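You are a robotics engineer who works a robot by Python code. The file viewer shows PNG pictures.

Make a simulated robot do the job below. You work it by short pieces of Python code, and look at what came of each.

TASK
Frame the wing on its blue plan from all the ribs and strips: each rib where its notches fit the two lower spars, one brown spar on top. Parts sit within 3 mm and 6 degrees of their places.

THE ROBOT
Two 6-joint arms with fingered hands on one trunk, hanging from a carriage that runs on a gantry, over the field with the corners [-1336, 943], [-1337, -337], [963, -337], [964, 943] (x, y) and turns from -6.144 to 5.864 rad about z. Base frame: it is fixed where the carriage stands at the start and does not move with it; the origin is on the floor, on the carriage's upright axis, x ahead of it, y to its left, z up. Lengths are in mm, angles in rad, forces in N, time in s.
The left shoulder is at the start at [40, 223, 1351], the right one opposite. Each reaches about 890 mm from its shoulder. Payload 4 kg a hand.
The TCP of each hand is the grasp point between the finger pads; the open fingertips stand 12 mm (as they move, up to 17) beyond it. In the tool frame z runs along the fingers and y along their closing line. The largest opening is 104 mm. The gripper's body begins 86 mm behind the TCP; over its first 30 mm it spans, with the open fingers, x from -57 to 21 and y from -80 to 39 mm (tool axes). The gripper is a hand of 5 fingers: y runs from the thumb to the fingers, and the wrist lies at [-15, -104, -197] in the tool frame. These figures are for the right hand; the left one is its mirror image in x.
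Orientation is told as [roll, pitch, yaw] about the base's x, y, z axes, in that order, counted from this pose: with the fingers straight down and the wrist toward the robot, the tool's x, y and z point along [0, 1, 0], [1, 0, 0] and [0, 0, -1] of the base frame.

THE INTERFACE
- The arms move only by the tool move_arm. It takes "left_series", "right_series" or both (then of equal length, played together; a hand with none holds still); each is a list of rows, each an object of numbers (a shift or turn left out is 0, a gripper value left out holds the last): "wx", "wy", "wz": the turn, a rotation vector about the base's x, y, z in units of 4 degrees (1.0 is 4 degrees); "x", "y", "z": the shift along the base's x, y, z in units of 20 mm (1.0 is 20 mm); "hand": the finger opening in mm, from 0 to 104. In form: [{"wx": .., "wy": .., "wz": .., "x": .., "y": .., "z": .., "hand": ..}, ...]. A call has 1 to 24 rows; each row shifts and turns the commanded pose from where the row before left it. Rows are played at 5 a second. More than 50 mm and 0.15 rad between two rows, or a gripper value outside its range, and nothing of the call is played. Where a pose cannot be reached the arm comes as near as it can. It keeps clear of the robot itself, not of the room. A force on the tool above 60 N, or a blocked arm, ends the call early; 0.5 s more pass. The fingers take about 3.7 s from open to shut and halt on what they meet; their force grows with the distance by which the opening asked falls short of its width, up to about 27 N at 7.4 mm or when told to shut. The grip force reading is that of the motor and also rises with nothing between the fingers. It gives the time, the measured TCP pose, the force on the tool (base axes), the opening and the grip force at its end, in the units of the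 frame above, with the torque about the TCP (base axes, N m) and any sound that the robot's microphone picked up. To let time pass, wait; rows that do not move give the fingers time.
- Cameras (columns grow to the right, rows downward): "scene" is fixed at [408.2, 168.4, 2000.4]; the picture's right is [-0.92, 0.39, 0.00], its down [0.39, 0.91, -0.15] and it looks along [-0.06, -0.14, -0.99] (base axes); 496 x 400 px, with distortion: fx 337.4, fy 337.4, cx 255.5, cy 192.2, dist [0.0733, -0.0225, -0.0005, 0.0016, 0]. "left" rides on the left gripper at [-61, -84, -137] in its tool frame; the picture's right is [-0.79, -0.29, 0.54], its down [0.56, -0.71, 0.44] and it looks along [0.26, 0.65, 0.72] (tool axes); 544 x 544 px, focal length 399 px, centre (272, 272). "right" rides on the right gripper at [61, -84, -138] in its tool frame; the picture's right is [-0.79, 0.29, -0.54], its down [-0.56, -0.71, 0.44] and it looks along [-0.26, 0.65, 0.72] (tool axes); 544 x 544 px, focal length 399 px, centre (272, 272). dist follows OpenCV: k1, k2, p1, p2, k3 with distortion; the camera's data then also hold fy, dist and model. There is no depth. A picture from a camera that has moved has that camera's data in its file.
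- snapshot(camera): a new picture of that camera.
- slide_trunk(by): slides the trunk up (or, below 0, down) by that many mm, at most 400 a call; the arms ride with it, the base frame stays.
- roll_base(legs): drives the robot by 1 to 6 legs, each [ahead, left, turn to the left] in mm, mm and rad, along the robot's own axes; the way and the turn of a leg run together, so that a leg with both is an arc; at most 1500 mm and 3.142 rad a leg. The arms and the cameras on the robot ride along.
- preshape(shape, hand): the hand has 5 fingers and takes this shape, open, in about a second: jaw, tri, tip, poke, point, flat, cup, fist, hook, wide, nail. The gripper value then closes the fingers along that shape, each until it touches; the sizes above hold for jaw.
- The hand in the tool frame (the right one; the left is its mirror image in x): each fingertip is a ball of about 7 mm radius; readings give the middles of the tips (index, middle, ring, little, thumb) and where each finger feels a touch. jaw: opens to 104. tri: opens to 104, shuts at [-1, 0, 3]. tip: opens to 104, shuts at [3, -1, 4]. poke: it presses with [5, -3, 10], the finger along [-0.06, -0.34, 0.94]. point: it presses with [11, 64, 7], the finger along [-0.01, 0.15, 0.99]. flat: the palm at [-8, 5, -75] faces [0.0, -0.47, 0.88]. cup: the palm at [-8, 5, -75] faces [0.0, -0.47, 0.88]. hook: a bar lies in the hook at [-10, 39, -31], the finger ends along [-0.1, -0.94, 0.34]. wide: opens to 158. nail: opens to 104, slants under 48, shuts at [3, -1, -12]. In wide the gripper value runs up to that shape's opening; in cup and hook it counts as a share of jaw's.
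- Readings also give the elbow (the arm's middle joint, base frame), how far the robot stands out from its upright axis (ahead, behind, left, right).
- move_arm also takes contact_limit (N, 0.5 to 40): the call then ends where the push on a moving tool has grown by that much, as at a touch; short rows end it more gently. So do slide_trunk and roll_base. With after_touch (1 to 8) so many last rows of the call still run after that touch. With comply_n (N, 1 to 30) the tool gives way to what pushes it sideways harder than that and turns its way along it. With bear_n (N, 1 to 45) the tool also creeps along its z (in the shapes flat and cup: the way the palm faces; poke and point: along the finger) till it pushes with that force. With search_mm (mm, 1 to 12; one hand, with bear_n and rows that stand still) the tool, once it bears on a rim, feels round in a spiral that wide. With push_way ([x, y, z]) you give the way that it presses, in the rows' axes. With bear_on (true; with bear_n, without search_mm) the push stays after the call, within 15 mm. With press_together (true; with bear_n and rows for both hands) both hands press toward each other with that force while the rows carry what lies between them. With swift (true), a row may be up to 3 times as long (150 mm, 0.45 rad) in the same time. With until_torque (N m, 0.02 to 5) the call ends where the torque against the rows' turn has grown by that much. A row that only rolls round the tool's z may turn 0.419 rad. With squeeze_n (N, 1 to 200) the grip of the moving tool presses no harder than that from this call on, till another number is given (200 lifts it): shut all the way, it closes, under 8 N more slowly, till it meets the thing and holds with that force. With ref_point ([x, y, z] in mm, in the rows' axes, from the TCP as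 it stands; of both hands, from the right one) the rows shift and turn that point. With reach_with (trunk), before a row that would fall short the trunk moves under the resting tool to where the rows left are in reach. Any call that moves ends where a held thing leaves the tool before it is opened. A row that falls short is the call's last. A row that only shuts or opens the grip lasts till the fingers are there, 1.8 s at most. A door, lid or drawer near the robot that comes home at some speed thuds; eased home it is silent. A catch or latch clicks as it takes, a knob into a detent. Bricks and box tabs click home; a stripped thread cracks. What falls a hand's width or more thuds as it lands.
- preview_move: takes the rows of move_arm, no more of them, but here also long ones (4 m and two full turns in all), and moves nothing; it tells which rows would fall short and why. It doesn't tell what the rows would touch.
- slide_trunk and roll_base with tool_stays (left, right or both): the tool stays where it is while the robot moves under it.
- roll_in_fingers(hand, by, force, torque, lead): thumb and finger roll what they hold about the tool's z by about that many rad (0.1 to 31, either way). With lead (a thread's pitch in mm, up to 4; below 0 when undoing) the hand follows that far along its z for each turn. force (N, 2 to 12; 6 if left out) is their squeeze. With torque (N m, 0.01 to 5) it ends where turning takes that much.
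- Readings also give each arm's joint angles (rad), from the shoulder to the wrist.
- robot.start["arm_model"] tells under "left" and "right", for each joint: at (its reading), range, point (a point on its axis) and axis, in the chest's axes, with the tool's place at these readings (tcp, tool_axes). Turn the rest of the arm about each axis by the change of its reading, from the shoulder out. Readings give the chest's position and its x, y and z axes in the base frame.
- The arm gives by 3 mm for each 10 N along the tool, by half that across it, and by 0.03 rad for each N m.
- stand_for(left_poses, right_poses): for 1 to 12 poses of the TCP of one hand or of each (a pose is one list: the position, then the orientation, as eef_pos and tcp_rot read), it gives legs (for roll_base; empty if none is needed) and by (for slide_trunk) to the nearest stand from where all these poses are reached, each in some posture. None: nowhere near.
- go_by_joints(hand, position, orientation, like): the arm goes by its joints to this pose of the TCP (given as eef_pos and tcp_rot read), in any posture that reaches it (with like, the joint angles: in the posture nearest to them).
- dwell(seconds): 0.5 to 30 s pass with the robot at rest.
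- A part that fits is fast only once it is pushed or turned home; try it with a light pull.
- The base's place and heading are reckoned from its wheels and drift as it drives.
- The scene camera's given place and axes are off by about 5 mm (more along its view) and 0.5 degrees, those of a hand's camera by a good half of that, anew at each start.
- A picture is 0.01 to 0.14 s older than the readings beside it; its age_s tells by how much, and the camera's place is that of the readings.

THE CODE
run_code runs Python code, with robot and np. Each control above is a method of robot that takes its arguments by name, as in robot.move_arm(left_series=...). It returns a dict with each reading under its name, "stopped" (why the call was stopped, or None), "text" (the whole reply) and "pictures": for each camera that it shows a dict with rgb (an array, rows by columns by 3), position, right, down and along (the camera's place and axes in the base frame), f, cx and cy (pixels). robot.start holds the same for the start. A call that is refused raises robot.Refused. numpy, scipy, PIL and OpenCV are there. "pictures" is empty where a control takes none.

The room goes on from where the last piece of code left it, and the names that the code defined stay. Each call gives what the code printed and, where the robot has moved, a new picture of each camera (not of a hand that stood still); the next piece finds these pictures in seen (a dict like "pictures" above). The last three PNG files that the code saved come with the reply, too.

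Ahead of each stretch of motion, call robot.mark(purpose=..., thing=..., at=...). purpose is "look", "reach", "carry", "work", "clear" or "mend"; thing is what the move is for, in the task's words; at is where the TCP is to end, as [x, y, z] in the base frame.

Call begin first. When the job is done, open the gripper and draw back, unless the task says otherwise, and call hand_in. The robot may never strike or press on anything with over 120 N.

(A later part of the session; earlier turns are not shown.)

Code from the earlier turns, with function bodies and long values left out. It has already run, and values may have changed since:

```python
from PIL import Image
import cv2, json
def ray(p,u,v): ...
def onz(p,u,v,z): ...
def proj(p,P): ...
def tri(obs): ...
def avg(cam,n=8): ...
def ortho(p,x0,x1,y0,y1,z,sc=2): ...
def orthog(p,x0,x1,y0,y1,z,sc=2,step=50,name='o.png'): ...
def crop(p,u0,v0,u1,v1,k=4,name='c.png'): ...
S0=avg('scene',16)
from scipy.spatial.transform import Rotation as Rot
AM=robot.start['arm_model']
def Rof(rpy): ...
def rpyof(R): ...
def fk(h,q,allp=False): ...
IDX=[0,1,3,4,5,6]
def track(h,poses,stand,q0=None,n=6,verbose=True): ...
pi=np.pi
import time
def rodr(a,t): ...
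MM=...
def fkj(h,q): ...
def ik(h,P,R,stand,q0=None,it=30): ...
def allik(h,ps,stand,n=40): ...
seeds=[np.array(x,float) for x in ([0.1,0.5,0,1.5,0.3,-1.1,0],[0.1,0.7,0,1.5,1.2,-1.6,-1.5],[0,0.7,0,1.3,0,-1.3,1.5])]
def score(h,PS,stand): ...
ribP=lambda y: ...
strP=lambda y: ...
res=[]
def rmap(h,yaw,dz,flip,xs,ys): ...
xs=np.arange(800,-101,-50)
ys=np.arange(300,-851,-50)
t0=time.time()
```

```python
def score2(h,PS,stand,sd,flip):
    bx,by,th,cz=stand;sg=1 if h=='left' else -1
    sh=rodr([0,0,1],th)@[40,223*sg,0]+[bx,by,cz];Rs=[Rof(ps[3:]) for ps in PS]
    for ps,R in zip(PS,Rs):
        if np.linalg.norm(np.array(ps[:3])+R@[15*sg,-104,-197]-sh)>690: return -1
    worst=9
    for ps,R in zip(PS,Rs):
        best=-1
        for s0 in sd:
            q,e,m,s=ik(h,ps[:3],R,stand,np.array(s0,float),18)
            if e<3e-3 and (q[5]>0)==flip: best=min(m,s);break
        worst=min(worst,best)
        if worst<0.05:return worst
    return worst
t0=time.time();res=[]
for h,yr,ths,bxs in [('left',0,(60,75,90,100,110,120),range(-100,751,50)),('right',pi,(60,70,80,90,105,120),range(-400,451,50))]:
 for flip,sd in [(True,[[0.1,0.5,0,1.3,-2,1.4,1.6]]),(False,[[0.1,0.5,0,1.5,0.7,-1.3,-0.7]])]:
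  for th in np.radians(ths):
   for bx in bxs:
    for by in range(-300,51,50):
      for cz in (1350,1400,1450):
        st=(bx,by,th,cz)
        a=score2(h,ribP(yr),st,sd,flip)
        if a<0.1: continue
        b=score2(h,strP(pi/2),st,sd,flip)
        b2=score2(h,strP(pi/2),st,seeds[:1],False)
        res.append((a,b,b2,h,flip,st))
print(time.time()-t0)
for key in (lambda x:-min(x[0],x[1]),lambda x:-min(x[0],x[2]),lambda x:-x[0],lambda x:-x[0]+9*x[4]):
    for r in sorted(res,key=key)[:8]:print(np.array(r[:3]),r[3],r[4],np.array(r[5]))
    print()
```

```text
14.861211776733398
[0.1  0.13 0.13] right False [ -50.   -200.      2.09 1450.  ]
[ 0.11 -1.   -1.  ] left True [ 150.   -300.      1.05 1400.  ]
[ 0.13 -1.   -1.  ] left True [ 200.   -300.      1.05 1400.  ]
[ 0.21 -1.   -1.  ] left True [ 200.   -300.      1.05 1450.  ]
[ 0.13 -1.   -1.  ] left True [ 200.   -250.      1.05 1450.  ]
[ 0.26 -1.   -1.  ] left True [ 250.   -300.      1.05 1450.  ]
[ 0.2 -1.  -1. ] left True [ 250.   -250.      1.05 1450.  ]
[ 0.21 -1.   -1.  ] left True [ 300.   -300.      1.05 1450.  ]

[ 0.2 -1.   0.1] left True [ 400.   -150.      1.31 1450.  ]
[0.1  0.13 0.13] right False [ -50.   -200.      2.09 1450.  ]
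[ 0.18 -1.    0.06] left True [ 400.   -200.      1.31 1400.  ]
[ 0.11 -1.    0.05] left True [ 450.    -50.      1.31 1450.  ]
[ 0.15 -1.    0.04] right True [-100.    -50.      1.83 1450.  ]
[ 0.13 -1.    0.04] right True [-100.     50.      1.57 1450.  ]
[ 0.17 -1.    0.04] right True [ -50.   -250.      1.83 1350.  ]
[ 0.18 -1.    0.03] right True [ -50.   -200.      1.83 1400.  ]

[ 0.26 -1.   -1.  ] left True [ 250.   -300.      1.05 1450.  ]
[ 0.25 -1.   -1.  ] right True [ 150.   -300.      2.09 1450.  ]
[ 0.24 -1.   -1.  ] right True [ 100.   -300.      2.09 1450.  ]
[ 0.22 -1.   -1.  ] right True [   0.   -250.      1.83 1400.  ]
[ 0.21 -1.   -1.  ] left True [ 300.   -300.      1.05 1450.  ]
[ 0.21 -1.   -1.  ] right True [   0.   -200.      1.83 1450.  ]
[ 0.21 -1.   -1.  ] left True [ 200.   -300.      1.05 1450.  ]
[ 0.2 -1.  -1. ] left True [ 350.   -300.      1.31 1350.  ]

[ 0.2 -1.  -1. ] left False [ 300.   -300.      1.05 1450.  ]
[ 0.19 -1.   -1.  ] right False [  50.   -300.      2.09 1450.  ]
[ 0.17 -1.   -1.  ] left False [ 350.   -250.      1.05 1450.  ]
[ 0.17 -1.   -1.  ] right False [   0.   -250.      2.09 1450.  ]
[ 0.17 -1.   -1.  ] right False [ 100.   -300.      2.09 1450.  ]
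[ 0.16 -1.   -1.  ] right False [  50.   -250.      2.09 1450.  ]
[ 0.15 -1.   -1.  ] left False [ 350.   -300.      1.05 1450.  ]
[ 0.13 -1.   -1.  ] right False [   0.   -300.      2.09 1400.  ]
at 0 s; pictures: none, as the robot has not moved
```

```python
PSall=[(472,185,850,0,0,pi),(472,185,900,0,0,pi),(-90,185,845,0,0,pi),(-90,185,900,0,0,pi),(250,185,900,0,0,pi),(400,185,900,0,0,pi),
       (81,112,828,0,0,pi/2+.04),(81,112,890,0,0,pi/2),(10,507,825,0,0,pi/2-.05),(81,470,850,0,0,pi/2)]
def det(st):
    out=[]
    for ps in PSall:
        q,e,m,s=ik('right',ps[:3],Rof(ps[3:]),st,np.array([0.1,0.5,0,1.5,0.7,-1.3,-0.7]),25)
        out.append((q,e,m,s))
    return out
def obj(st): return min((min(m,s) if e<3e-3 else -e) for q,e,m,s in det(st))
rs=np.random.RandomState(1);best=np.array([-50,-200,2.09,1450.]);bv=obj(best)
for i in range(1200):
    c=best+rs.randn(4)*[20,20,.05,10]*rs.choice([.3,1,2]);c[3]=min(c[3],1455);c[1]=max(c[1],-325)
    v=obj(c)
    if v>bv:best,bv=c,v
print(best,bv)
for ps,(q,e,m,s) in zip(PSall,det(best)):print(np.array(ps),q,'%.2f %.2f'%(m,s))
print(robot.stand_for(right_poses=[list(map(float,p)) for p in PSall])['text'])
```

```text
[ -31.87 -214.74    2.1  1451.9 ] 0.15034852941526647
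[472.   185.   850.     0.     0.     3.14] [-0.44  1.01  0.    0.76  2.17 -1.24 -2.3 ] 0.69 0.15
[472.   185.   900.     0.     0.     3.14] [-0.77  1.21  0.    1.01  2.51 -1.09 -2.3 ] 0.35 0.20
[-90.   185.   845.     0.     0.     3.14] [-0.13 -0.08  0.    1.69  0.5  -1.27 -1.15] 0.32 0.49
[-90.   185.   900.     0.     0.     3.14] [-0.14 -0.1   0.    1.88  0.47 -1.42 -1.07] 0.30 0.46
[250.   185.   900.     0.     0.     3.14] [-0.87  1.24  0.    1.85  1.94 -0.48 -1.48] 0.28 0.15
[400.   185.   900.     0.     0.     3.14] [-0.94  1.33  0.    1.33  2.65 -0.81 -2.23] 0.21 0.19
[ 81.   112.   828.     0.     0.     1.61] [-0.67 -0.16  0.    1.76 -0.66 -0.56  0.82] 0.24 0.23
[ 81.   112.   890.     0.     0.     1.57] [-0.73 -0.25  0.    2.01 -0.58 -0.71  0.63] 0.15 0.31
[ 10.   507.   825.     0.     0.     1.52] [ 0.58  0.12  0.    0.42 -0.47 -0.48  0.9 ] 0.38 0.15
[ 81.   470.   850.     0.     0.     1.57] [ 0.25  0.23  0.    1.05 -0.13 -0.74  0.61] 0.63 0.36
legs: None
by: None
at 0 s; pictures: scene
```

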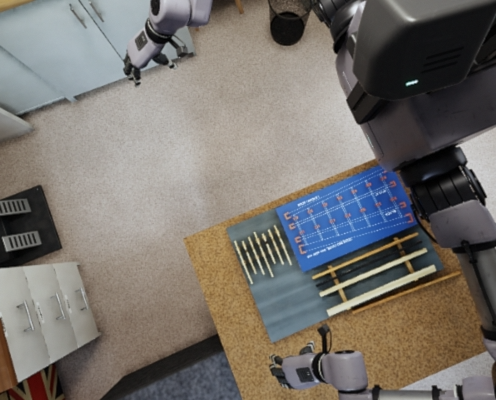

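```python
def row(d=(0,0,0),w=(0,0,0),hand=None):
    r=dict(x=float(d[0])/20,y=float(d[1])/20,z=float(d[2])/20,wx=float(np.degrees(w[0]))/4,wy=float(np.degrees(w[1]))/4,wz=float(np.degrees(w[2]))/4)
    if hand is not None:r['hand']=float(hand)
    return r
st=(-30,-215,2.1,1450)
Rb=rodr([0,0,1],st[2])
seq=[(200,100,1000,0,0,pi/2),(10,507,900,0,0,pi/2-.05),(10,507,825,0,0,pi/2-.05),(81,162,890,0,0,pi/2),(81,162,825,0,0,pi/2),(81,112,890,0,0,pi/2),(81,112,828,0,0,pi/2+.04),(81,200,930,0,0,pi/2),(200,185,930,0,0,2.4),(325,185,900,0,0,pi),(472,185,900,0,0,pi),(472,185,845,0,0,pi),(400,185,910,0,0,pi),(250,185,910,0,0,pi),(250,185,845,0,0,pi),(150,185,910,0,0,pi),(-90,185,910,0,0,pi),(-90,185,845,0,0,pi)]
P=np.array(robot.start['right_eef_pos']);R=Rof(robot.start['right_tcp_rot']);rows=[]
for ps in seq:
    P1=Rb.T@(np.array(ps[:3])-[st[0],st[1],st[3]])+[0,0,1350];R1=Rb.T@Rof(ps[3:])
    rows.append(row(P1-P,Rot.from_matrix(R1@R.T).as_rotvec()));P,R=P1,R1
r=robot.preview_move(right_series=rows);print(r['text'])
def fk(h,q,allp=False):
    P,R,J,pt=fkj(h,q);return (P,R,[0,0,0,pt[2]]) if allp else (P,R)
track('right',seq,st,n=10);
```

```text
right hand would fall short: row 1, 2, 3, 4, 5, 6, 7, 8, 9, 10, 11, 12, 13, 14 (row 1: the arm can't take that pose from this posture; short by 251.0 mm and 0.349 rad; another posture of the arm reaches the last pose; with reach_with the robot looks for a place from which the rows are in reach)
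right fingertips at the last pose, as now bent (base frame): [[395.0, -95.0, 741.0], [414.0, -104.0, 740.0], [432.0, -115.0, 744.0], [451.0, -130.0, 762.0], [346.0, -201.0, 743.0]]
right [ 200.    100.   1000.      0.      0.      1.57] [-1.15  0.38  0.    2.41 -0.46 -0.87  1.14] err 0.034 marg 0.00 sv 0.00 [ 393. -245. 1291.]
right [ 10.   507.   900.     0.     0.     1.52] [ 0.43  0.14  0.    0.98 -0.26 -0.87  0.67] err 0.001 marg 0.14 sv 0.24 [  97.  102. 1152.]
right [ 10.   507.   825.     0.     0.     1.52] [ 0.58  0.12  0.    0.44 -0.46 -0.5   0.89] err 0.001 marg 0.41 sv 0.16 [  72.  135. 1180.]
right [ 81.   162.   890.     0.     0.     1.57] [-0.6  -0.14  0.    1.99 -0.5  -0.83  0.65] err 0.001 marg 0.26 sv 0.30 [ 185. -236. 1151.]
right [ 81.   162.   825.     0.     0.     1.57] [-0.55 -0.1   0.    1.72 -0.59 -0.66  0.84] err 0.001 marg 0.26 sv 0.28 [ 191. -216. 1142.]
right [ 81.   112.   890.     0.     0.     1.57] [-0.72 -0.26  0.    2.02 -0.58 -0.72  0.63] err 0.001 marg 0.14 sv 0.29 [ 166. -283. 1181.]
right [ 81.   112.   828.     0.     0.     1.61] [-0.67 -0.17  0.    1.77 -0.66 -0.56  0.81] err 0.001 marg 0.15 sv 0.23 [ 186. -258. 1165.]
right [ 81.   200.   930.     0.     0.     1.57] [-0.51 -0.08  0.    2.09 -0.41 -1.01  0.59] err 0.000 marg 0.23 sv 0.26 [ 192. -204. 1136.]
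right [200.  185.  930.    0.    0.    2.4] [-1.    0.91  0.    2.07  0.21 -0.33  0.47] err 0.000 marg 0.15 sv 0.16 [ 458.  -70. 1310.]
right [325.   185.   900.     0.     0.     3.14] [-1.15  1.42  0.    1.59  0.09  0.54  0.36] err 0.935 marg 0.00 sv 0.04 [ 453.   75. 1402.]
right [472.   185.   900.     0.     0.     3.14] [-0.72  1.02  0.    0.72 -0.7   1.24  0.59] err 1.155 marg 0.00 sv 0.01 [ 444.   -3. 1295.]
right [472.   185.   845.     0.     0.     3.14] [-0.26  0.87  0.    0.2  -1.06  1.42  0.42] err 0.001 marg 0.17 sv 0.07 [ 383.   41. 1228.]
right [400.   185.   910.     0.     0.     3.14] [-0.99  1.14  0.    1.16 -0.51  0.92  0.67] err 0.000 marg 0.16 sv 0.13 [ 464.   -1. 1345.]
right [250.   185.   910.     0.     0.     3.14] [-0.85  1.07  0.    1.51 -0.95  0.68  1.17] err 0.000 marg 0.13 sv 0.16 [ 456.   -5. 1319.]
right [250.   185.   845.     0.     0.     3.14] [-0.6   0.82  0.    1.25 -1.21  0.86  1.13] err 0.000 marg 0.33 sv 0.26 [ 414.  -33. 1239.]
right [150.   185.   910.     0.     0.     3.14] [-0.6   0.88  0.    1.62 -1.49  0.79  1.63] err 0.001 marg 0.53 sv 0.32 [ 421.  -19. 1252.]
right [-90.   185.   910.     0.     0.     3.14] [-0.13  0.23  0.    1.66 -2.34  1.22  2.01] err 0.000 marg 0.52 sv 0.33 [ 215.  -39. 1114.]
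right [-90.   185.   845.     0.     0.     3.14] [-0.11  0.18  0.    1.43 -2.31  1.07  1.83] err 0.000 marg 0.52 sv 0.42 [ 199.  -43. 1110.]
at 0 s; pictures: scene
```

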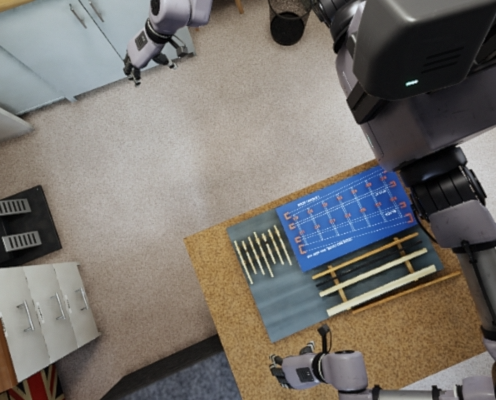

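```python
def prev_at(st,seq,pre=()):
    Rb=rodr([0,0,1],st[2])
    P=np.array(robot.start['right_eef_pos']);R=Rof(robot.start['right_tcp_rot']);rows=[]
    for ps in pre:
        P1=np.array(ps[:3]);R1=Rof(ps[3:]);rows.append(row(P1-P,Rot.from_matrix(R1@R.T).as_rotvec()));P,R=P1,R1
    for ps in seq:
        P1=Rb.T@(np.array(ps[:3])-[st[0],st[1],st[3]])+[0,0,1350];R1=Rb.T@Rof(ps[3:])
        rows.append(row(P1-P,Rot.from_matrix(R1@R.T).as_rotvec()));P,R=P1,R1
    print(robot.preview_move(right_series=rows)['text'].split('\n')[0])
for st in [(-30,-215,2.1,1450),(20,-260,2.1,1450),(-30,-190,1.95,1460)]:
    print(st)
    seq=[(60,420,1050,0,0,1.8),(10,507,900,0,0,pi/2-.05),(10,507,825,0,0,pi/2-.05),(81,162,890,0,0,pi/2),(81,162,825,0,0,pi/2),(81,112,890,0,0,pi/2),(81,112,828,0,0,pi/2+.04),(81,230,920,0,0,pi/2),(90,260,920,0,0,2.4),(150,260,920,0,0,pi),(325,185,900,0,0,pi),(472,185,900,0,0,pi),(472,185,845,0,0,pi),(400,185,900,0,0,pi),(250,185,900,0,0,pi),(250,185,845,0,0,pi),(150,185,900,0,0,pi),(-90,185,900,0,0,pi),(-90,185,845,0,0,pi)]
    prev_at(st,seq)
    track('right',seq,st,n=12);
```

```text
0.     1.57] [-1.15  2.57  0.    2.51  0.1  -2.01  3.  ] err 2.257 marg 0.00 sv 0.21 [ 165.  265. 1540.]
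right [ 81.   112.   828.     0.     0.     1.61] [-1.15  2.57  0.    2.51  0.01 -2.01  3.  ] err 2.405 marg 0.00 sv 0.21 [ 165.  265. 1540.]
right [ 81.   230.   920.     0.     0.     1.57] [-1.15  2.45  0.    2.27 -0.12 -1.4   3.  ] err 2.360 marg 0.00 sv 0.21 [ 203.  263. 1530.]
right [ 90.  260.  920.    0.    0.    2.4] [-1.15  2.2   0.    1.88 -0.91 -0.72  2.73] err 1.370 marg 0.00 sv 0.27 [ 282.  243. 1505.]
right [150.   260.   920.     0.     0.     3.14] [-1.15  2.26  0.    1.59 -2.06 -0.54  3.  ] err 1.043 marg 0.00 sv 0.22 [ 263.  250. 1512.]
right [325.   185.   900.     0.     0.     3.14] [-1.15  1.6   0.    1.61 -2.86 -0.42  3.  ] err 1.210 marg 0.00 sv 0.02 [ 428.  124. 1426.]
right [472.   185.   900.     0.     0.     3.14] [-1.13  1.45  0.    1.16 -2.86 -0.8   3.  ] err 0.844 marg 0.00 sv 0.06 [ 449.   84. 1405.]
right [472.   185.   845.     0.     0.     3.14] [-0.93  1.3   0.    1.14 -2.86 -0.67  3.  ] err 1.089 marg 0.00 sv 0.15 [ 456.   52. 1371.]
right [400.   185.   900.     0.     0.     3.14] [-1.15  1.59  0.    1.37 -2.86 -0.67  3.  ] err 1.051 marg 0.00 sv 0.08 [ 431.  121. 1425.]
right [250.   185.   900.     0.     0.     3.14] [-1.08  1.64  0.    1.89 -2.86 -0.15  3.  ] err 0.844 marg 0.00 sv 0.04 [ 421.  135. 1434.]
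right [250.   185.   845.     0.     0.     3.14] [-1.08  1.57  0.    2.03 -2.86 -0.03  3.  ] err 0.870 marg 0.00 sv 0.03 [ 433.  117. 1422.]
right [150.   185.   900.     0.     0.     3.14] [-1.03  1.69  0.    2.12 -2.86  0.    3.  ] err 0.857 marg 0.00 sv 0.01 [ 412.  147. 1444.]
right [-90.   185.   900.     0.     0.     3.14] [-0.13  0.22  0.    1.63 -2.34  1.2   1.98] err 0.842 marg 0.00 sv 0.00 [ 213.  -41. 1113.]
right [-90.   185.   845.     0.     0.     3.14] [-0.11  0.18  0.    1.43 -2.31  1.07  1.83] err 0.000 marg 0.52 sv 0.42 [ 199.  -43. 1110.]
(20, -260, 2.1, 1450)
right hand would fall short: row 1, 2, 3, 4, 5, 6, 7, 8, 9, 10, 11, 12, 13, 14, 15, 16, 17, 18, 19 (row 1: joint 1 at its end (1 is at the shoulder); short by 15.0 mm and 0.035 rad; another posture of the arm reaches the last pose; with reach_with the robot looks for a place from which the rows are in reach)
right [  60.   420.  1050.     0.     0.     1.8] [-1.15  2.55  0.    1.68  0.03 -0.42  2.79] err 0.172 marg 0.00 sv 0.25 [ 219.  220. 1539.]
right [ 10.   507.   900.     0.     0.     1.52] [-1.15  2.57  0.    1.28  0.26 -0.38  3.  ] err 1.749 marg 0.00 sv 0.21 [ 215.  220. 1540.]
right [ 10.   507.   825.     0.     0.     1.52] [-1.15  2.57  0.    1.24  0.21 -0.46  3.  ] err 2.201 marg 0.00 sv 0.21 [ 215.  220. 1540.]
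right [ 81.   162.   890.     0.     0.     1.57] [-1.15  2.57  0.    2.27  0.1  -1.44  3.  ] err 2.064 marg 0.00 sv 0.28 [ 215.  220. 1540.]
right [ 81.   162.   825.     0.     0.     1.57] [-1.15  2.57  0.    2.21  0.13 -1.48  3.  ] err 1.943 marg 0.00 sv 0.35 [ 215.  220. 1540.]
right [ 81.   112.   890.     0.     0.     1.57] [-1.15  2.57  0.    2.4   0.16 -1.61  3.  ] err 1.914 marg 0.00 sv 0.29 [ 215.  220. 1540.]
right [ 81.   112.   828.     0.     0.     1.61] [-1.15  2.57  0.    2.34  0.15 -1.67  3.  ] err 2.054 marg 0.00 sv 0.29 [ 215.  220. 1540.]
right [ 81.   230.   920.     0.     0.     1.57] [-1.15  2.57  0.    2.13  0.07 -1.18  3.  ] err 1.985 marg 0.00 sv 0.30 [ 215.  220. 1540.]
right [ 90.  260.  920.    0.    0.    2.4] [-1.15  2.41  0.    1.78 -0.83 -0.69  2.9 ] err 1.213 marg 0.00 sv 0.26 [ 265.  216. 1527.]
right [150.   260.   920.     0.     0.     3.14] [-1.15  2.44  0.    1.51 -1.98 -0.56  3.  ] err 1.122 marg 0.00 sv 0.21 [ 255.  217. 1530.]
right [325.   185.   900.     0.     0.     3.14] [-1.15  2.11  0.    1.41 -2.04 -0.74  3.  ] err 1.108 marg 0.00 sv 0.08 [ 359.  186. 1494.]
right [472.   185.   900.     0.     0.     3.14] [-1.07  1.53  0.    1.3  -2.86 -0.65  3.  ] err 1.586 marg 0.00 sv 0.01 [ 488.   62. 1417.]
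right [472.   185.   845.     0.     0.     3.14] [-0.88  1.37  0.    1.35 -2.86 -0.46  3.  ] err 1.102 marg 0.00 sv 0.11 [ 500.   28. 1383.]
right [400.   185.   900.     0.     0.     3.14] [-1.07  1.6   0.    1.53 -2.86 -0.46  3.  ] err 1.074 marg 0.00 sv 0.07 [ 478.   80. 1428.]
right [250.   185.   900.     0.     0.     3.14] [-1.    1.72  0.    1.98 -2.86 -0.09  3.  ] err 0.856 marg 0.00 sv 0.02 [ 456.  111. 1452.]
right [250.   185.   845.     0.     0.     3.14] [-1.02  1.63  0.    2.08 -2.86 -0.01  3.  ] err 0.987 marg 0.00 sv 0.02 [ 471.   90. 1436.]
right [150.   185.   900.     0.     0.     3.14] [-0.94  1.73  0.    2.14 -2.86  0.01  3.  ] err 0.978 marg 0.00 sv 0.01 [ 455.  111. 1457.]
right [-90.   185.   900.     0.     0.     3.14] [ 0.06  0.14  0.    1.45 -2.41  1.22  1.96] err 0.999 marg 0.00 sv 0.00 [ 207.  -46. 1112.]
right [-90.   185.   845.     0.     0.     3.14] [ 0.08  0.11  0.    1.24 -2.38  1.08  1.82] err 0.000 marg 0.45 sv 0.43 [ 197.  -44. 1112.]
(-30, -190, 1.95, 1460)
right hand would fall short: row 1, 2, 3, 4, 5, 6, 7, 8, 9, 10, 11, 12, 13, 14, 15, 16, 17, 18, 19 (row 1: joint 1, 2 at its end (1 is at the shoulder); short by 26.0 mm and 0.017 rad; another posture of the arm reaches the last pose; with reach_with the robot looks for a place from which the rows are in reach)
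right [  60.   420.  1050.     0.     0.     1.8] [-1.15  2.57  0.    1.82 -0.11 -0.53  2.87] err 0.210 marg 0.00 sv 0.26 [ 234.  255. 1550.]
right [ 10.   507.   900.     0.     0.     1.52] [-1.15  2.57  0.    1.44  0.15 -0.52  3.  ] err 1.673 marg 0.00 sv 0.29 [ 234.  255. 1550.]
right [ 10.   507.   825.     0.     0.     1.52] [-1.15  2.57  0.    1.41  0.13 -0.61  3.  ] err 2.169 marg 0.00 sv 0.29 [ 234.  255. 1550.]
right [ 81.   162.   890.     0.     0.     1.57] [-1.15  2.57  0.    2.44 -0.01 -1.77  3.  ] err 2.055 marg 0.00 sv 0.26 [ 234.  255. 1550.]
right [ 81.   162.   825.     0.     0.     1.57] [-1.15  2.57  0.    2.38  0.06 -1.81  3.  ] err 2.285 marg 0.00 sv 0.26 [ 234.  255. 1550.]
right [ 81.   112.   890.     0.     0.     1.57] [-1.15  2.57  0.    2.51  0.15 -2.01  3.  ] err 2.266 marg 0.00 sv 0.21 [ 234.  255. 1550.]
right [ 81.   112.   828.     0.     0.     1.61] [-1.15  2.57  0.    2.51  0.07 -2.01  3.  ] err 2.448 marg 0.00 sv 0.21 [ 234.  255. 1550.]
right [ 81.   230.   920.     0.     0.     1.57] [-1.15  2.57  0.    2.25 -0.04 -1.39  3.  ] err 2.393 marg 0.00 sv 0.21 [ 234.  255. 1550.]
right [ 90.  260.  920.    0.    0.    2.4] [-1.15  2.45  0.    1.89 -0.83 -0.8   2.75] err 1.436 marg 0.00 sv 0.30 [ 271.  248. 1540.]
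right [150.   260.   920.     0.     0.     3.14] [-1.15  2.49  0.    1.59 -1.93 -0.57  3.  ] err 1.189 marg 0.00 sv 0.23 [ 259.  251. 1544.]
right [325.   185.   900.     0.     0.     3.14] [-1.15  2.17  0.    1.42 -2.05 -0.77  2.97] err 1.104 marg 0.00 sv 0.11 [ 355.  212. 1512.]
right [472.   185.   900.     0.     0.     3.14] [-1.01  1.53  0.    1.35 -2.86 -0.62  3.  ] err 1.031 marg 0.00 sv 0.02 [ 481.   59. 1426.]
right [472.   185.   845.     0.     0.     3.14] [-0.85  1.37  0.    1.39 -2.86 -0.45  3.  ] err 1.210 marg 0.00 sv 0.11 [ 487.   26. 1392.]
right [400.   185.   900.     0.     0.     3.14] [-1.04  1.59  0.    1.61 -2.86 -0.4   3.  ] err 1.175 marg 0.00 sv 0.07 [ 474.   78. 1438.]
right [250.   185.   900.     0.     0.     3.14] [-1.04  1.73  0.    2.05 -2.86 -0.08  3.  ] err 0.821 marg 0.00 sv 0.02 [ 455.  114. 1462.]
right [250.   185.   845.     0.     0.     3.14] [-1.06  1.65  0.    2.13 -2.86 -0.01  3.  ] err 0.966 marg 0.00 sv 0.02 [ 466.   93. 1447.]
right [150.   185.   900.     0.     0.     3.14] [-1.    1.72  0.    2.21 -2.86  0.02  3.  ] err 0.952 marg 0.00 sv 0.01 [ 457.  111. 1462.]
right [-90.   185.   900.     0.     0.     3.14] [-0.1   0.04  0.    1.59 -2.48  1.28  1.83] err 0.906 marg 0.00 sv 0.00 [ 175.  -68. 1115.]
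right [-90.   185.   845.     0.     0.     3.14] [-0.07  0.03  0.    1.38 -2.45  1.14  1.71] err 0.000 marg 0.38 sv 0.45 [ 169.  -62. 1115.]
at 0 s; pictures: scene
```

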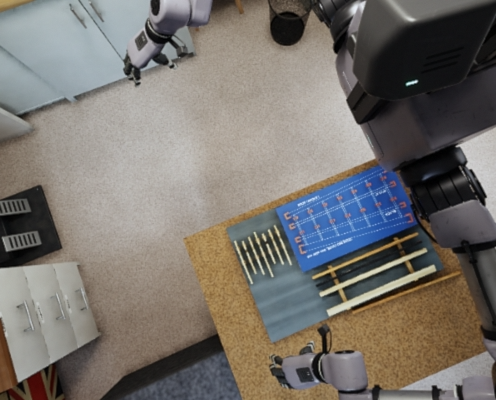

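```python
from collections import deque
xs=np.arange(800,-101,-50);ys=np.arange(100,-851,-50);dzs=[260,330,400,470,540,610];yws=[-90,-67,-45,-22,0,22,45,67,90]
def flood(h,q0,start):
    sg=-1 if h=='left' else 1
    D={};q,e,m,s=ik(h,[xs[start[0]],sg*ys[start[1]],-dzs[start[2]]],Rof([0,0,sg*np.radians(yws[start[3]])]),(0,0,0,0),q0)
    sgn=np.sign(np.linalg.det(fkj(h,q)[2]));D[start]=(q,min(m,s));Q=deque([start]);tries={}
    while Q:
        c=Q.popleft()
        for a in range(4):
            for d in(-1,1):
                n=list(c);n[a]+=d;n=tuple(n)
                if n in D or not 0<=n[a]<[len(xs),len(ys),len(dzs),len(yws)][a] or tries.get(n,0)>1:continue
                q,e,m,s=ik(h,[xs[n[0]],sg*ys[n[1]],-dzs[n[2]]],Rof([0,0,sg*np.radians(yws[n[3]])]),(0,0,0,0),D[c][0],12)
                if e<3e-3 and np.sign(np.linalg.det(fkj(h,q)[2]))==sgn and s>0.05:D[n]=(q,min(m,s));Q.append(n)
                else: tries[n]=tries.get(n,0)+1
    return D
D=flood('right',AM['right']['at'],(6,10,0,4))
for k in (1,3,5):
    print('dz',dzs[k],'yaw -90,-45,0,45,90; cols y=100..-850')
    for i,x in enumerate(xs):
        l=' | '.join(''.join(str(int(D[i,j,k,w][1]*10)) if (i,j,k,w) in D else '.' for j in range(len(ys))) for w in (0,2,4,6,8))
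        if any(c.isdigit() for c in l):print('%4d '%x+l)
```

```text
dz 330 yaw -90,-45,0,45,90; cols y=100..-850
 600 .................... | ............000..... | .................... | .................... | ....................
 550 .................... | ...........01110.... | .........10......... | .................... | ....................
 500 .............0100... | ..........12222210.. | ........122111...... | .................... | ....................
 450 ............122210.. | .........023221111.. | .......02210........ | .........0.......... | ....................
 400 ...........02222221. | .........011......0. | .......011.......... | ........10.......... | ....................
 350 ...........010....01 | ..........0......... | .................... | ......10............ | ....................
dz 470 yaw -90,-45,0,45,90; cols y=100..-850
dz 610 yaw -90,-45,0,45,90; cols y=100..-850
at 0 s; pictures: none, as the robot has not moved
```

```python
def track(h,poses,stand,q0,n=12,verbose=True):
    q=ik(h,poses[0][:3],Rof(poses[0][3:]),stand,np.array(q0,float))[0]
    P=np.array(poses[0][:3],float);R=Rof(poses[0][3:]);out=[]
    for ps in poses:
        P1=np.array(ps[:3],float);R1=Rof(ps[3:]);w=Rot.from_matrix(R1@R.T).as_rotvec();E=0;M=9;S=9
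        for k in range(1,n+1):
            q,e,mg,sv=ik(h,P+(P1-P)*k/n,Rot.from_rotvec(w*k/n).as_matrix()@R,stand,q);E=max(E,e);M=min(M,mg);S=min(S,sv)
        P,R=P1,R1;out.append(min(M,S) if E<3e-3 else -E)
        if verbose: print(np.array(ps),q,'err %.3f marg %.2f sv %.2f'%(E,M,S))
    return np.array(out)
seq=[(100,300,950,0,0,1.8),(10,507,900,0,0,pi/2-.05),(10,507,825,0,0,pi/2-.05),(81,162,890,0,0,pi/2),(81,162,825,0,0,pi/2),(81,112,890,0,0,pi/2),(81,112,828,0,0,pi/2+.04),(81,230,920,0,0,pi/2),(90,260,920,0,0,2.4),(150,260,920,0,0,pi),(325,185,900,0,0,pi),(472,185,900,0,0,pi),(472,185,845,0,0,pi),(400,185,900,0,0,pi),(250,185,900,0,0,pi),(250,185,845,0,0,pi),(150,185,900,0,0,pi),(-90,185,900,0,0,pi),(-90,185,845,0,0,pi)]
for st in [(-30,-215,2.1,1450),(-30,-215,2.0,1450),(-20,-240,2.1,1430),(-30,-190,1.95,1460),(-40,-170,1.9,1460),(-10,-230,2.2,1440)]:
    print(st,track('right',seq,st,seeds[0],verbose=False))
prev_at((-30,-215,2.1,1450),seq,pre=[(450,-450,900,0,0,0.3)])
```

```text
(-30, -215, 2.1, 1450) [0.44 0.4  0.16 0.26 0.26 0.14 0.15 0.24 0.4  0.33 0.15 0.15 0.15 0.17
 0.14 0.16 0.26 0.3  0.3 ]
(-30, -215, 2.0, 1450) [ 0.46  0.35 -0.03  0.18  0.19  0.08  0.09  0.18  0.33  0.39  0.22  0.21
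  0.16  0.18  0.22  0.28  0.33  0.19  0.2 ]
(-20, -240, 2.1, 1430) [0.43 0.39 0.07 0.27 0.27 0.14 0.15 0.24 0.4  0.34 0.11 0.05 0.17 0.08
 0.05 0.15 0.26 0.31 0.32]
(-30, -190, 1.95, 1460) [ 0.46  0.34 -0.23  0.11  0.12  0.02  0.03  0.13  0.24  0.4   0.26  0.22
  0.18  0.2   0.25  0.31  0.36  0.11  0.11]
(-40, -170, 1.9, 1460) [ 0.42  0.33  0.1   0.07  0.08 -0.03 -0.    0.11  0.19  0.4   0.27  0.22
  0.19  0.21  0.25  0.32  0.37  0.05  0.06]
(-10, -230, 2.2, 1440) [ 0.4   0.43  0.23  0.3   0.3   0.16  0.17  0.26  0.39  0.26 -0.34 -0.36
  0.07 -0.25 -0.36  0.08  0.18  0.28  0.38]
right hand would fall short: row 1, 2, 3, 4, 5, 6, 7, 8, 9, 10, 11, 12, 13, 14, 15, 16, 17, 18, 19, 20 (row 1: the arm can't take that pose from this posture; short by 78.0 mm and 0.105 rad; another posture of the arm reaches the last pose; with reach_with the robot looks for a place from which the rows are in reach)
at 0 s; pictures: scene
```

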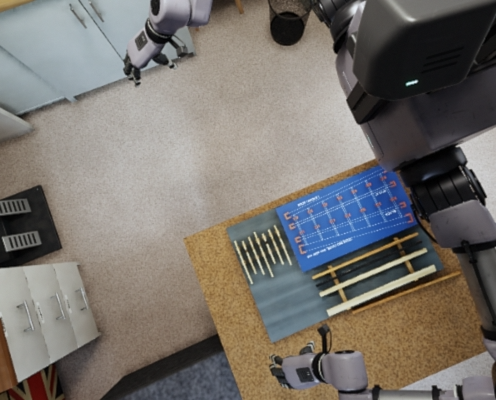

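```python
ST=(-35,-208,2.06,1450)
pr=robot.start['pictures']['right']
Rr=Rof(robot.start['right_tcp_rot']);Pr=np.array(robot.start['right_eef_pos'])
CAM={'right':dict(position=Rr.T@(pr['position']-Pr),right=Rr.T@pr['right'],down=Rr.T@pr['down'],along=Rr.T@pr['along'])}
print(CAM)
POLY=np.array([(544,190),(420,155),(365,172),(300,210),(265,245),(300,280),(335,280),(298,330),(265,375),(255,410),(215,440),(190,490),(195,520),(220,520),(270,495),(310,455),(350,455),(365,420),(440,375),(480,440),(544,485)])
def camat(ps,h='right'):
    R=Rof(ps[3:]);c=CAM[h]
    return dict(position=np.array(ps[:3])+R@c['position'],right=R@c['right'],down=R@c['down'],along=R@c['along'],f=398.7,cx=272,cy=272)
def sim(ps,h='right'):
    c=camat(ps,h);u,v=np.meshgrid(np.arange(544),np.arange(544))
    d=((u-272)/398.7)[...,None]*c['right']+((v-272)/398.7)[...,None]*c['down']+c['along']
    t=(821-c['position'][2])/np.minimum(d[...,2],-1e-3);X=c['position']+d*t[...,None]
    uv=proj(S0,X.reshape(-1,3)).astype(np.float32)
    im=cv2.remap(S0['rgb'],uv[:,0].reshape(544,544),uv[:,1].reshape(544,544),cv2.INTER_LINEAR)
    pl=POLY.copy()
    if h=='left':pl[:,0]=544-pl[:,0]
    cv2.fillPoly(im,[pl],(60,60,60));return im
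C=[(230,300,1000,0,0,pi),(220,200,1000,0,0,2.4),(170,150,1020,0,0,1.8),(200,230,1000,0,0.3,2.2),(180,200,1000,0,0.4,1.6),(120,260,980,0,0.2,1.5)]
for c in C:print(c,[np.round(x,2) for x in ik('right',c[:3],Rof(c[3:]),ST,seeds[0])])
ims=[sim(c) for c in C]
Image.fromarray(np.vstack([np.hstack(ims[:3]),np.hstack(ims[3:])])).resize((1224,816)).save('a.png')
```

```text
{'right': {'position': array([  59.52,  -82.92, -137.08]), 'right': array([-0.79,  0.29, -0.54]), 'down': array([-0.56, -0.71,  0.43]), 'along': array([-0.26,  0.65,  0.72])}}
(230, 300, 1000, 0, 0, 3.141592653589793) [array([-0.64,  1.52,  0.  ,  1.81,  2.15, -0.63, -1.37]), np.float64(0.0), np.float64(0.51), np.float64(0.09)]
(220, 200, 1000, 0, 0, 2.4) [array([-1.15,  1.32,  0.  ,  2.04, -0.47, -0.22,  1.43]), np.float64(0.24), np.float64(0.0), np.float64(0.03)]
(170, 150, 1020, 0, 0, 1.8) [array([-1.01,  0.58,  0.  ,  2.47, -0.21, -0.94,  0.92]), np.float64(0.0), np.float64(0.05), np.float64(0.13)]
(200, 230, 1000, 0, 0.3, 2.2) [array([-0.96,  1.45,  0.  ,  2.25,  0.48, -0.68,  0.94]), np.float64(0.09), np.float64(0.19), np.float64(0.05)]
(180, 200, 1000, 0, 0.4, 1.6) [array([-0.62,  0.83,  0.  ,  2.34,  0.44, -1.41,  1.02]), np.float64(0.0), np.float64(0.17), np.float64(0.15)]
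(120, 260, 980, 0, 0.2, 1.5) [array([-0.3 ,  0.27,  0.  ,  2.16, -0.02, -1.49,  0.69]), np.float64(0.0), np.float64(0.36), np.float64(0.35)]
at 0 s; pictures: a.png
```

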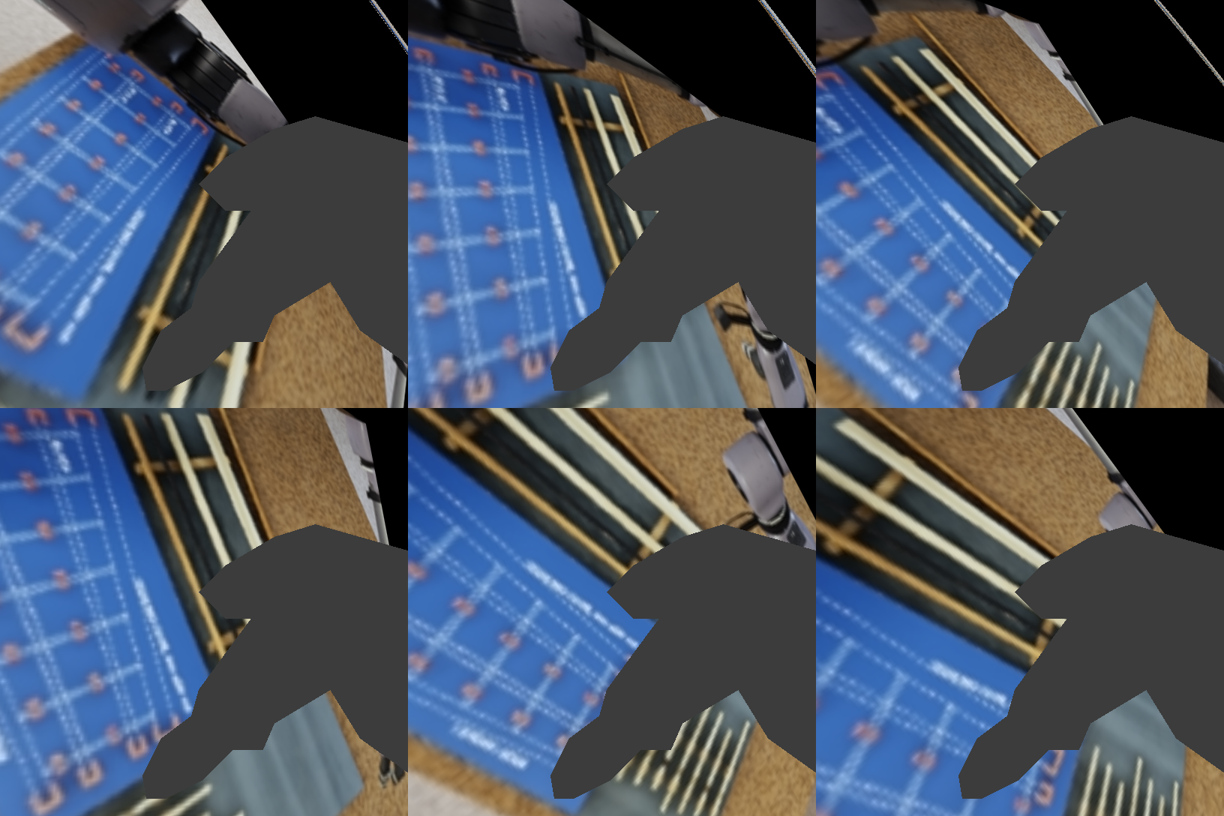

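```python
KP=np.array([(-125,305,821),(-125,100,821),(282,262,821),(282,110,821),(150,100,821),(260,285,821),(100,285,821),(-110,348,845),(-110,470,845),(280,348,845)])
def vis(ps,KP,h='right',mg=8):
    c=camat(ps,h);uv=proj(c,KP);pl=POLY.copy()
    if h=='left':pl[:,0]=544-pl[:,0]
    return np.array([(np.dot(P-c['position'],c['along'])>0) and mg<u<544-mg and mg<v<544-mg and cv2.pointPolygonTest(pl.astype(np.float32),(float(u),float(v)),True)<-mg for (u,v),P in zip(uv,KP)])
rs=np.random.RandomState(0);out=[]
for i in range(6000):
    c=(rs.uniform(130,330),rs.uniform(130,330),rs.uniform(950,1060),rs.uniform(-.4,.4),rs.uniform(-.2,.5),rs.uniform(2.0,3.2))
    v=vis(c,KP)
    if not v[:7].all():continue
    t=track('right',[(10,507,900,0,0,pi/2-.05),c],ST,seeds[0],n=15,verbose=False)
    if t[1]>0.1: out.append((t[1]+0.03*v.sum()-(c[2]-950)/1000,t[1],v.sum(),c))
out.sort(key=lambda x:-x[0])
for o in out[:6]:print(np.array(o[:3]),np.array(o[3]))
ims=[sim(o[3]) for o in out[:6]]
Image.fromarray(np.vstack([np.hstack(ims[:3]),np.hstack(ims[3:])])).resize((1224,816)).save('a.png')
```

```text
[0.46 0.28 9.  ] [ 221.66  315.1  1040.78    0.38    0.46    2.87]
[0.4 0.2 9. ] [ 328.4   306.39 1017.26    0.38    0.22    3.1 ]
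[ 0.35  0.15 10.  ] [ 312.84  324.56 1054.16    0.3     0.32    3.1 ]
[0.33 0.15 9.  ] [ 305.03  307.62 1034.94    0.37    0.28    2.94]
[0.3  0.13 9.  ] [ 231.17  289.54 1052.72    0.34    0.4     2.8 ]
[0.25 0.13 7.  ] [ 287.44  286.26 1044.41    0.37    0.11    3.15]
at 0 s; pictures: a.png
```

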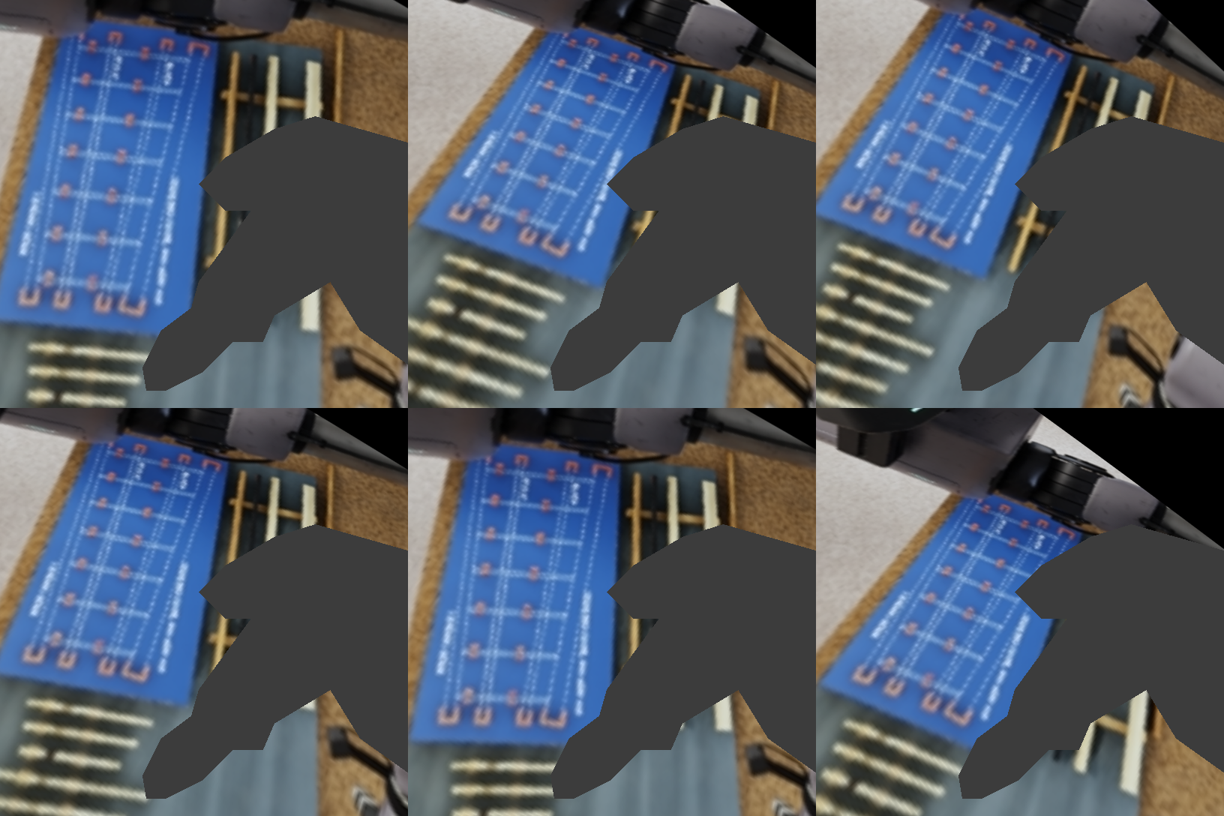

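```python
V1=(225,315,1035,0.38,0.46,2.87)
def qat(seq,st,q0=seeds[0],h='right',n=15):
    q=ik(h,seq[0][:3],Rof(seq[0][3:]),st,np.array(q0,float))[0];P=np.array(seq[0][:3],float);R=Rof(seq[0][3:])
    for ps in seq[1:]:
        P1=np.array(ps[:3],float);R1=Rof(ps[3:]);w=Rot.from_matrix(R1@R.T).as_rotvec()
        for k in range(1,n+1):q=ik(h,P+(P1-P)*k/n,Rot.from_rotvec(w*k/n).as_matrix()@R,st,q)[0]
        P,R=P1,R1
    return q
q1=qat([(10,507,900,0,0,pi/2-.05),V1],ST);print(q1)
def show(r,h='right'):
    print('t',r['clock'],'stop',r['stopped'],'P',r[h+'_eef_pos'],'rot',r[h+'_tcp_rot'],'F',r[h+'_contact_force'],'T',r[h+'_torque'],'open',r[h+'_opening'],'grip',r[h+'_finger_force'])
    ex=[l for l in r['text'].split('\n') if l.split(':')[0] not in robot.start]
    if ex:print('   ',ex)
Rb=rodr([0,0,1],ST[2])
Prel=Rb.T@(np.array(V1[:3])-[ST[0],ST[1],0]);Rrel=Rb.T@Rof(V1[3:])
robot.mark(purpose='reach',thing='brown spar',at=list(V1[:3]))
r=robot.slide_trunk(by=100);show(r)
r=robot.go_by_joints(hand='right',position=Prel.tolist(),orientation=rpyof(Rrel).tolist(),like=q1.tolist());show(r);print(r['right_joint angles'],r['robot x, y, heading'],r['chest position'])
def legto(r,x,y,th):
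    x0,y0,t0=r['robot x, y, heading'];d=rodr([0,0,1],-t0)[:2,:2]@[x-x0,y-y0];a=th-t0
    if abs(a)>1e-4: d=np.linalg.solve(np.array([[np.sin(a),-(1-np.cos(a))],[1-np.cos(a),np.sin(a)]])/a,d)
    return [float(d[0]),float(d[1]),float(a)]
lg=legto(r,*ST[:3]);print(lg)
r=robot.roll_base(legs=[lg]);show(r);print(r['robot x, y, heading'],r['chest position'],r['chest axes'])
```

```text
[ 0.01  0.95  0.    1.72  1.33 -1.69 -0.44]
t 1.7 stop None P [486.1, -384.6, 1187.2] rot [0.0, -0.001, -0.001] F [0.2, 1.0, -1.0] T [0.01, 0.02, 0.0] open 103.6 grip 0.2
t 4.4 stop None P [339.9, -476.8, 1034.5] rot [0.376, 0.465, 0.81] F [-0.3, -0.4, -0.2] T [-0.01, 0.01, -0.03] open 103.7 grip 0.0
[0.014, 0.942, 0.0, 1.723, 1.319, -1.693, -0.443] [3.4, -0.7, 0.002] [0.4, -1.2, 1451.9]
[-237.27118184603916, -88.39880799819751, 2.0580000000000003]
t 9.8 stop None P [219.0, 315.7, 1034.7] rot [0.381, 0.459, 2.869] F [-0.5, 0.3, 0.9] T [0.0, 0.0, -0.02] open 103.7 grip 0.1
    ['cut short: leg 1']
[-40.2, -206.6, 2.061] [-39.9, -207.2, 1451.1] [[-0.4701, 0.8826, 0.0], [-0.8826, -0.4701, 0.0], [-0.0001, 0.0, 1.0]]
at 10 s; pictures: scene, right, left
```

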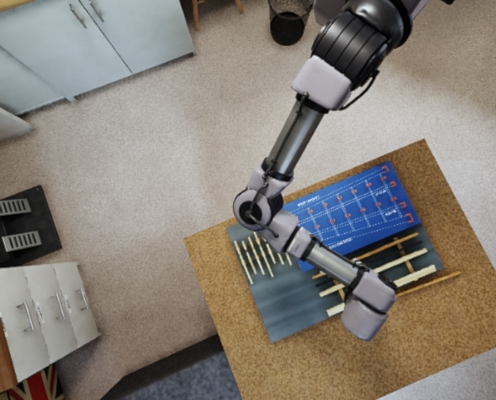

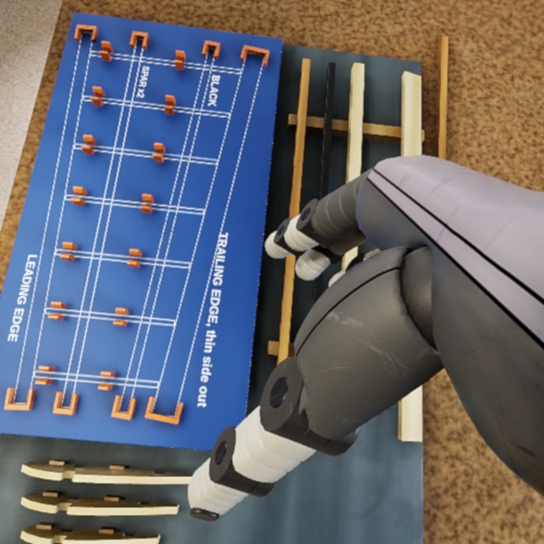

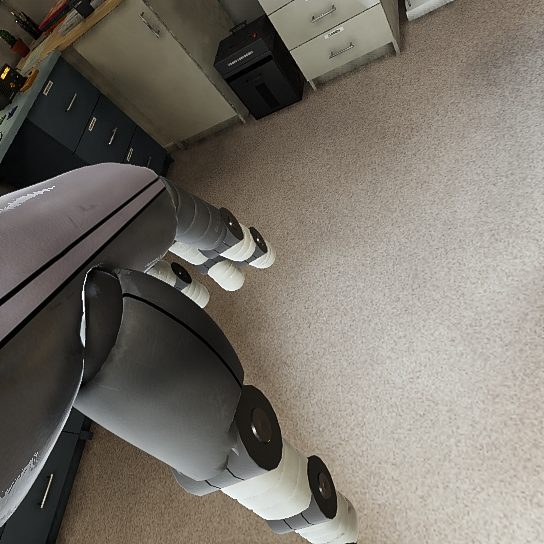

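```python
ST=(-40,-207,2.0605,1451)
def look(h='right',n=6):
    L=[robot.snapshot(camera=h) for i in range(n)]
    P=[l['pictures'][h] for l in L]
    q=dict(P[-1]);q['rgb']=np.mean([x['rgb'].astype(float) for x in P],0).round().astype(np.uint8)
    for k in('position','right','down','along'):q[k]=np.mean([x[k] for x in P],0)
    q['raw']={k:q[k].copy() for k in('position','right','down','along')}
    return q
x=robot.snapshot(camera='right');print(x.keys())
A1=look();S1=avg('scene',8)
print(A1['raw'])
crop(A1,50,0,290,130,6,'a.png');crop(A1,0,350,240,544,6,'b.png');crop(A1,270,20,470,170,6,'c.png')
```

```text
dict_keys(['stopped', 'text', 'taken', 'pictures'])
{'position': array([ 228.1,  307.8, 1208.3]), 'right': array([-0.09,  0.99,  0.06]), 'down': array([ 0.97,  0.1 , -0.24]), 'along': array([-0.24,  0.04, -0.97])}
at 10 s; pictures: a.png, b.png, c.png
```

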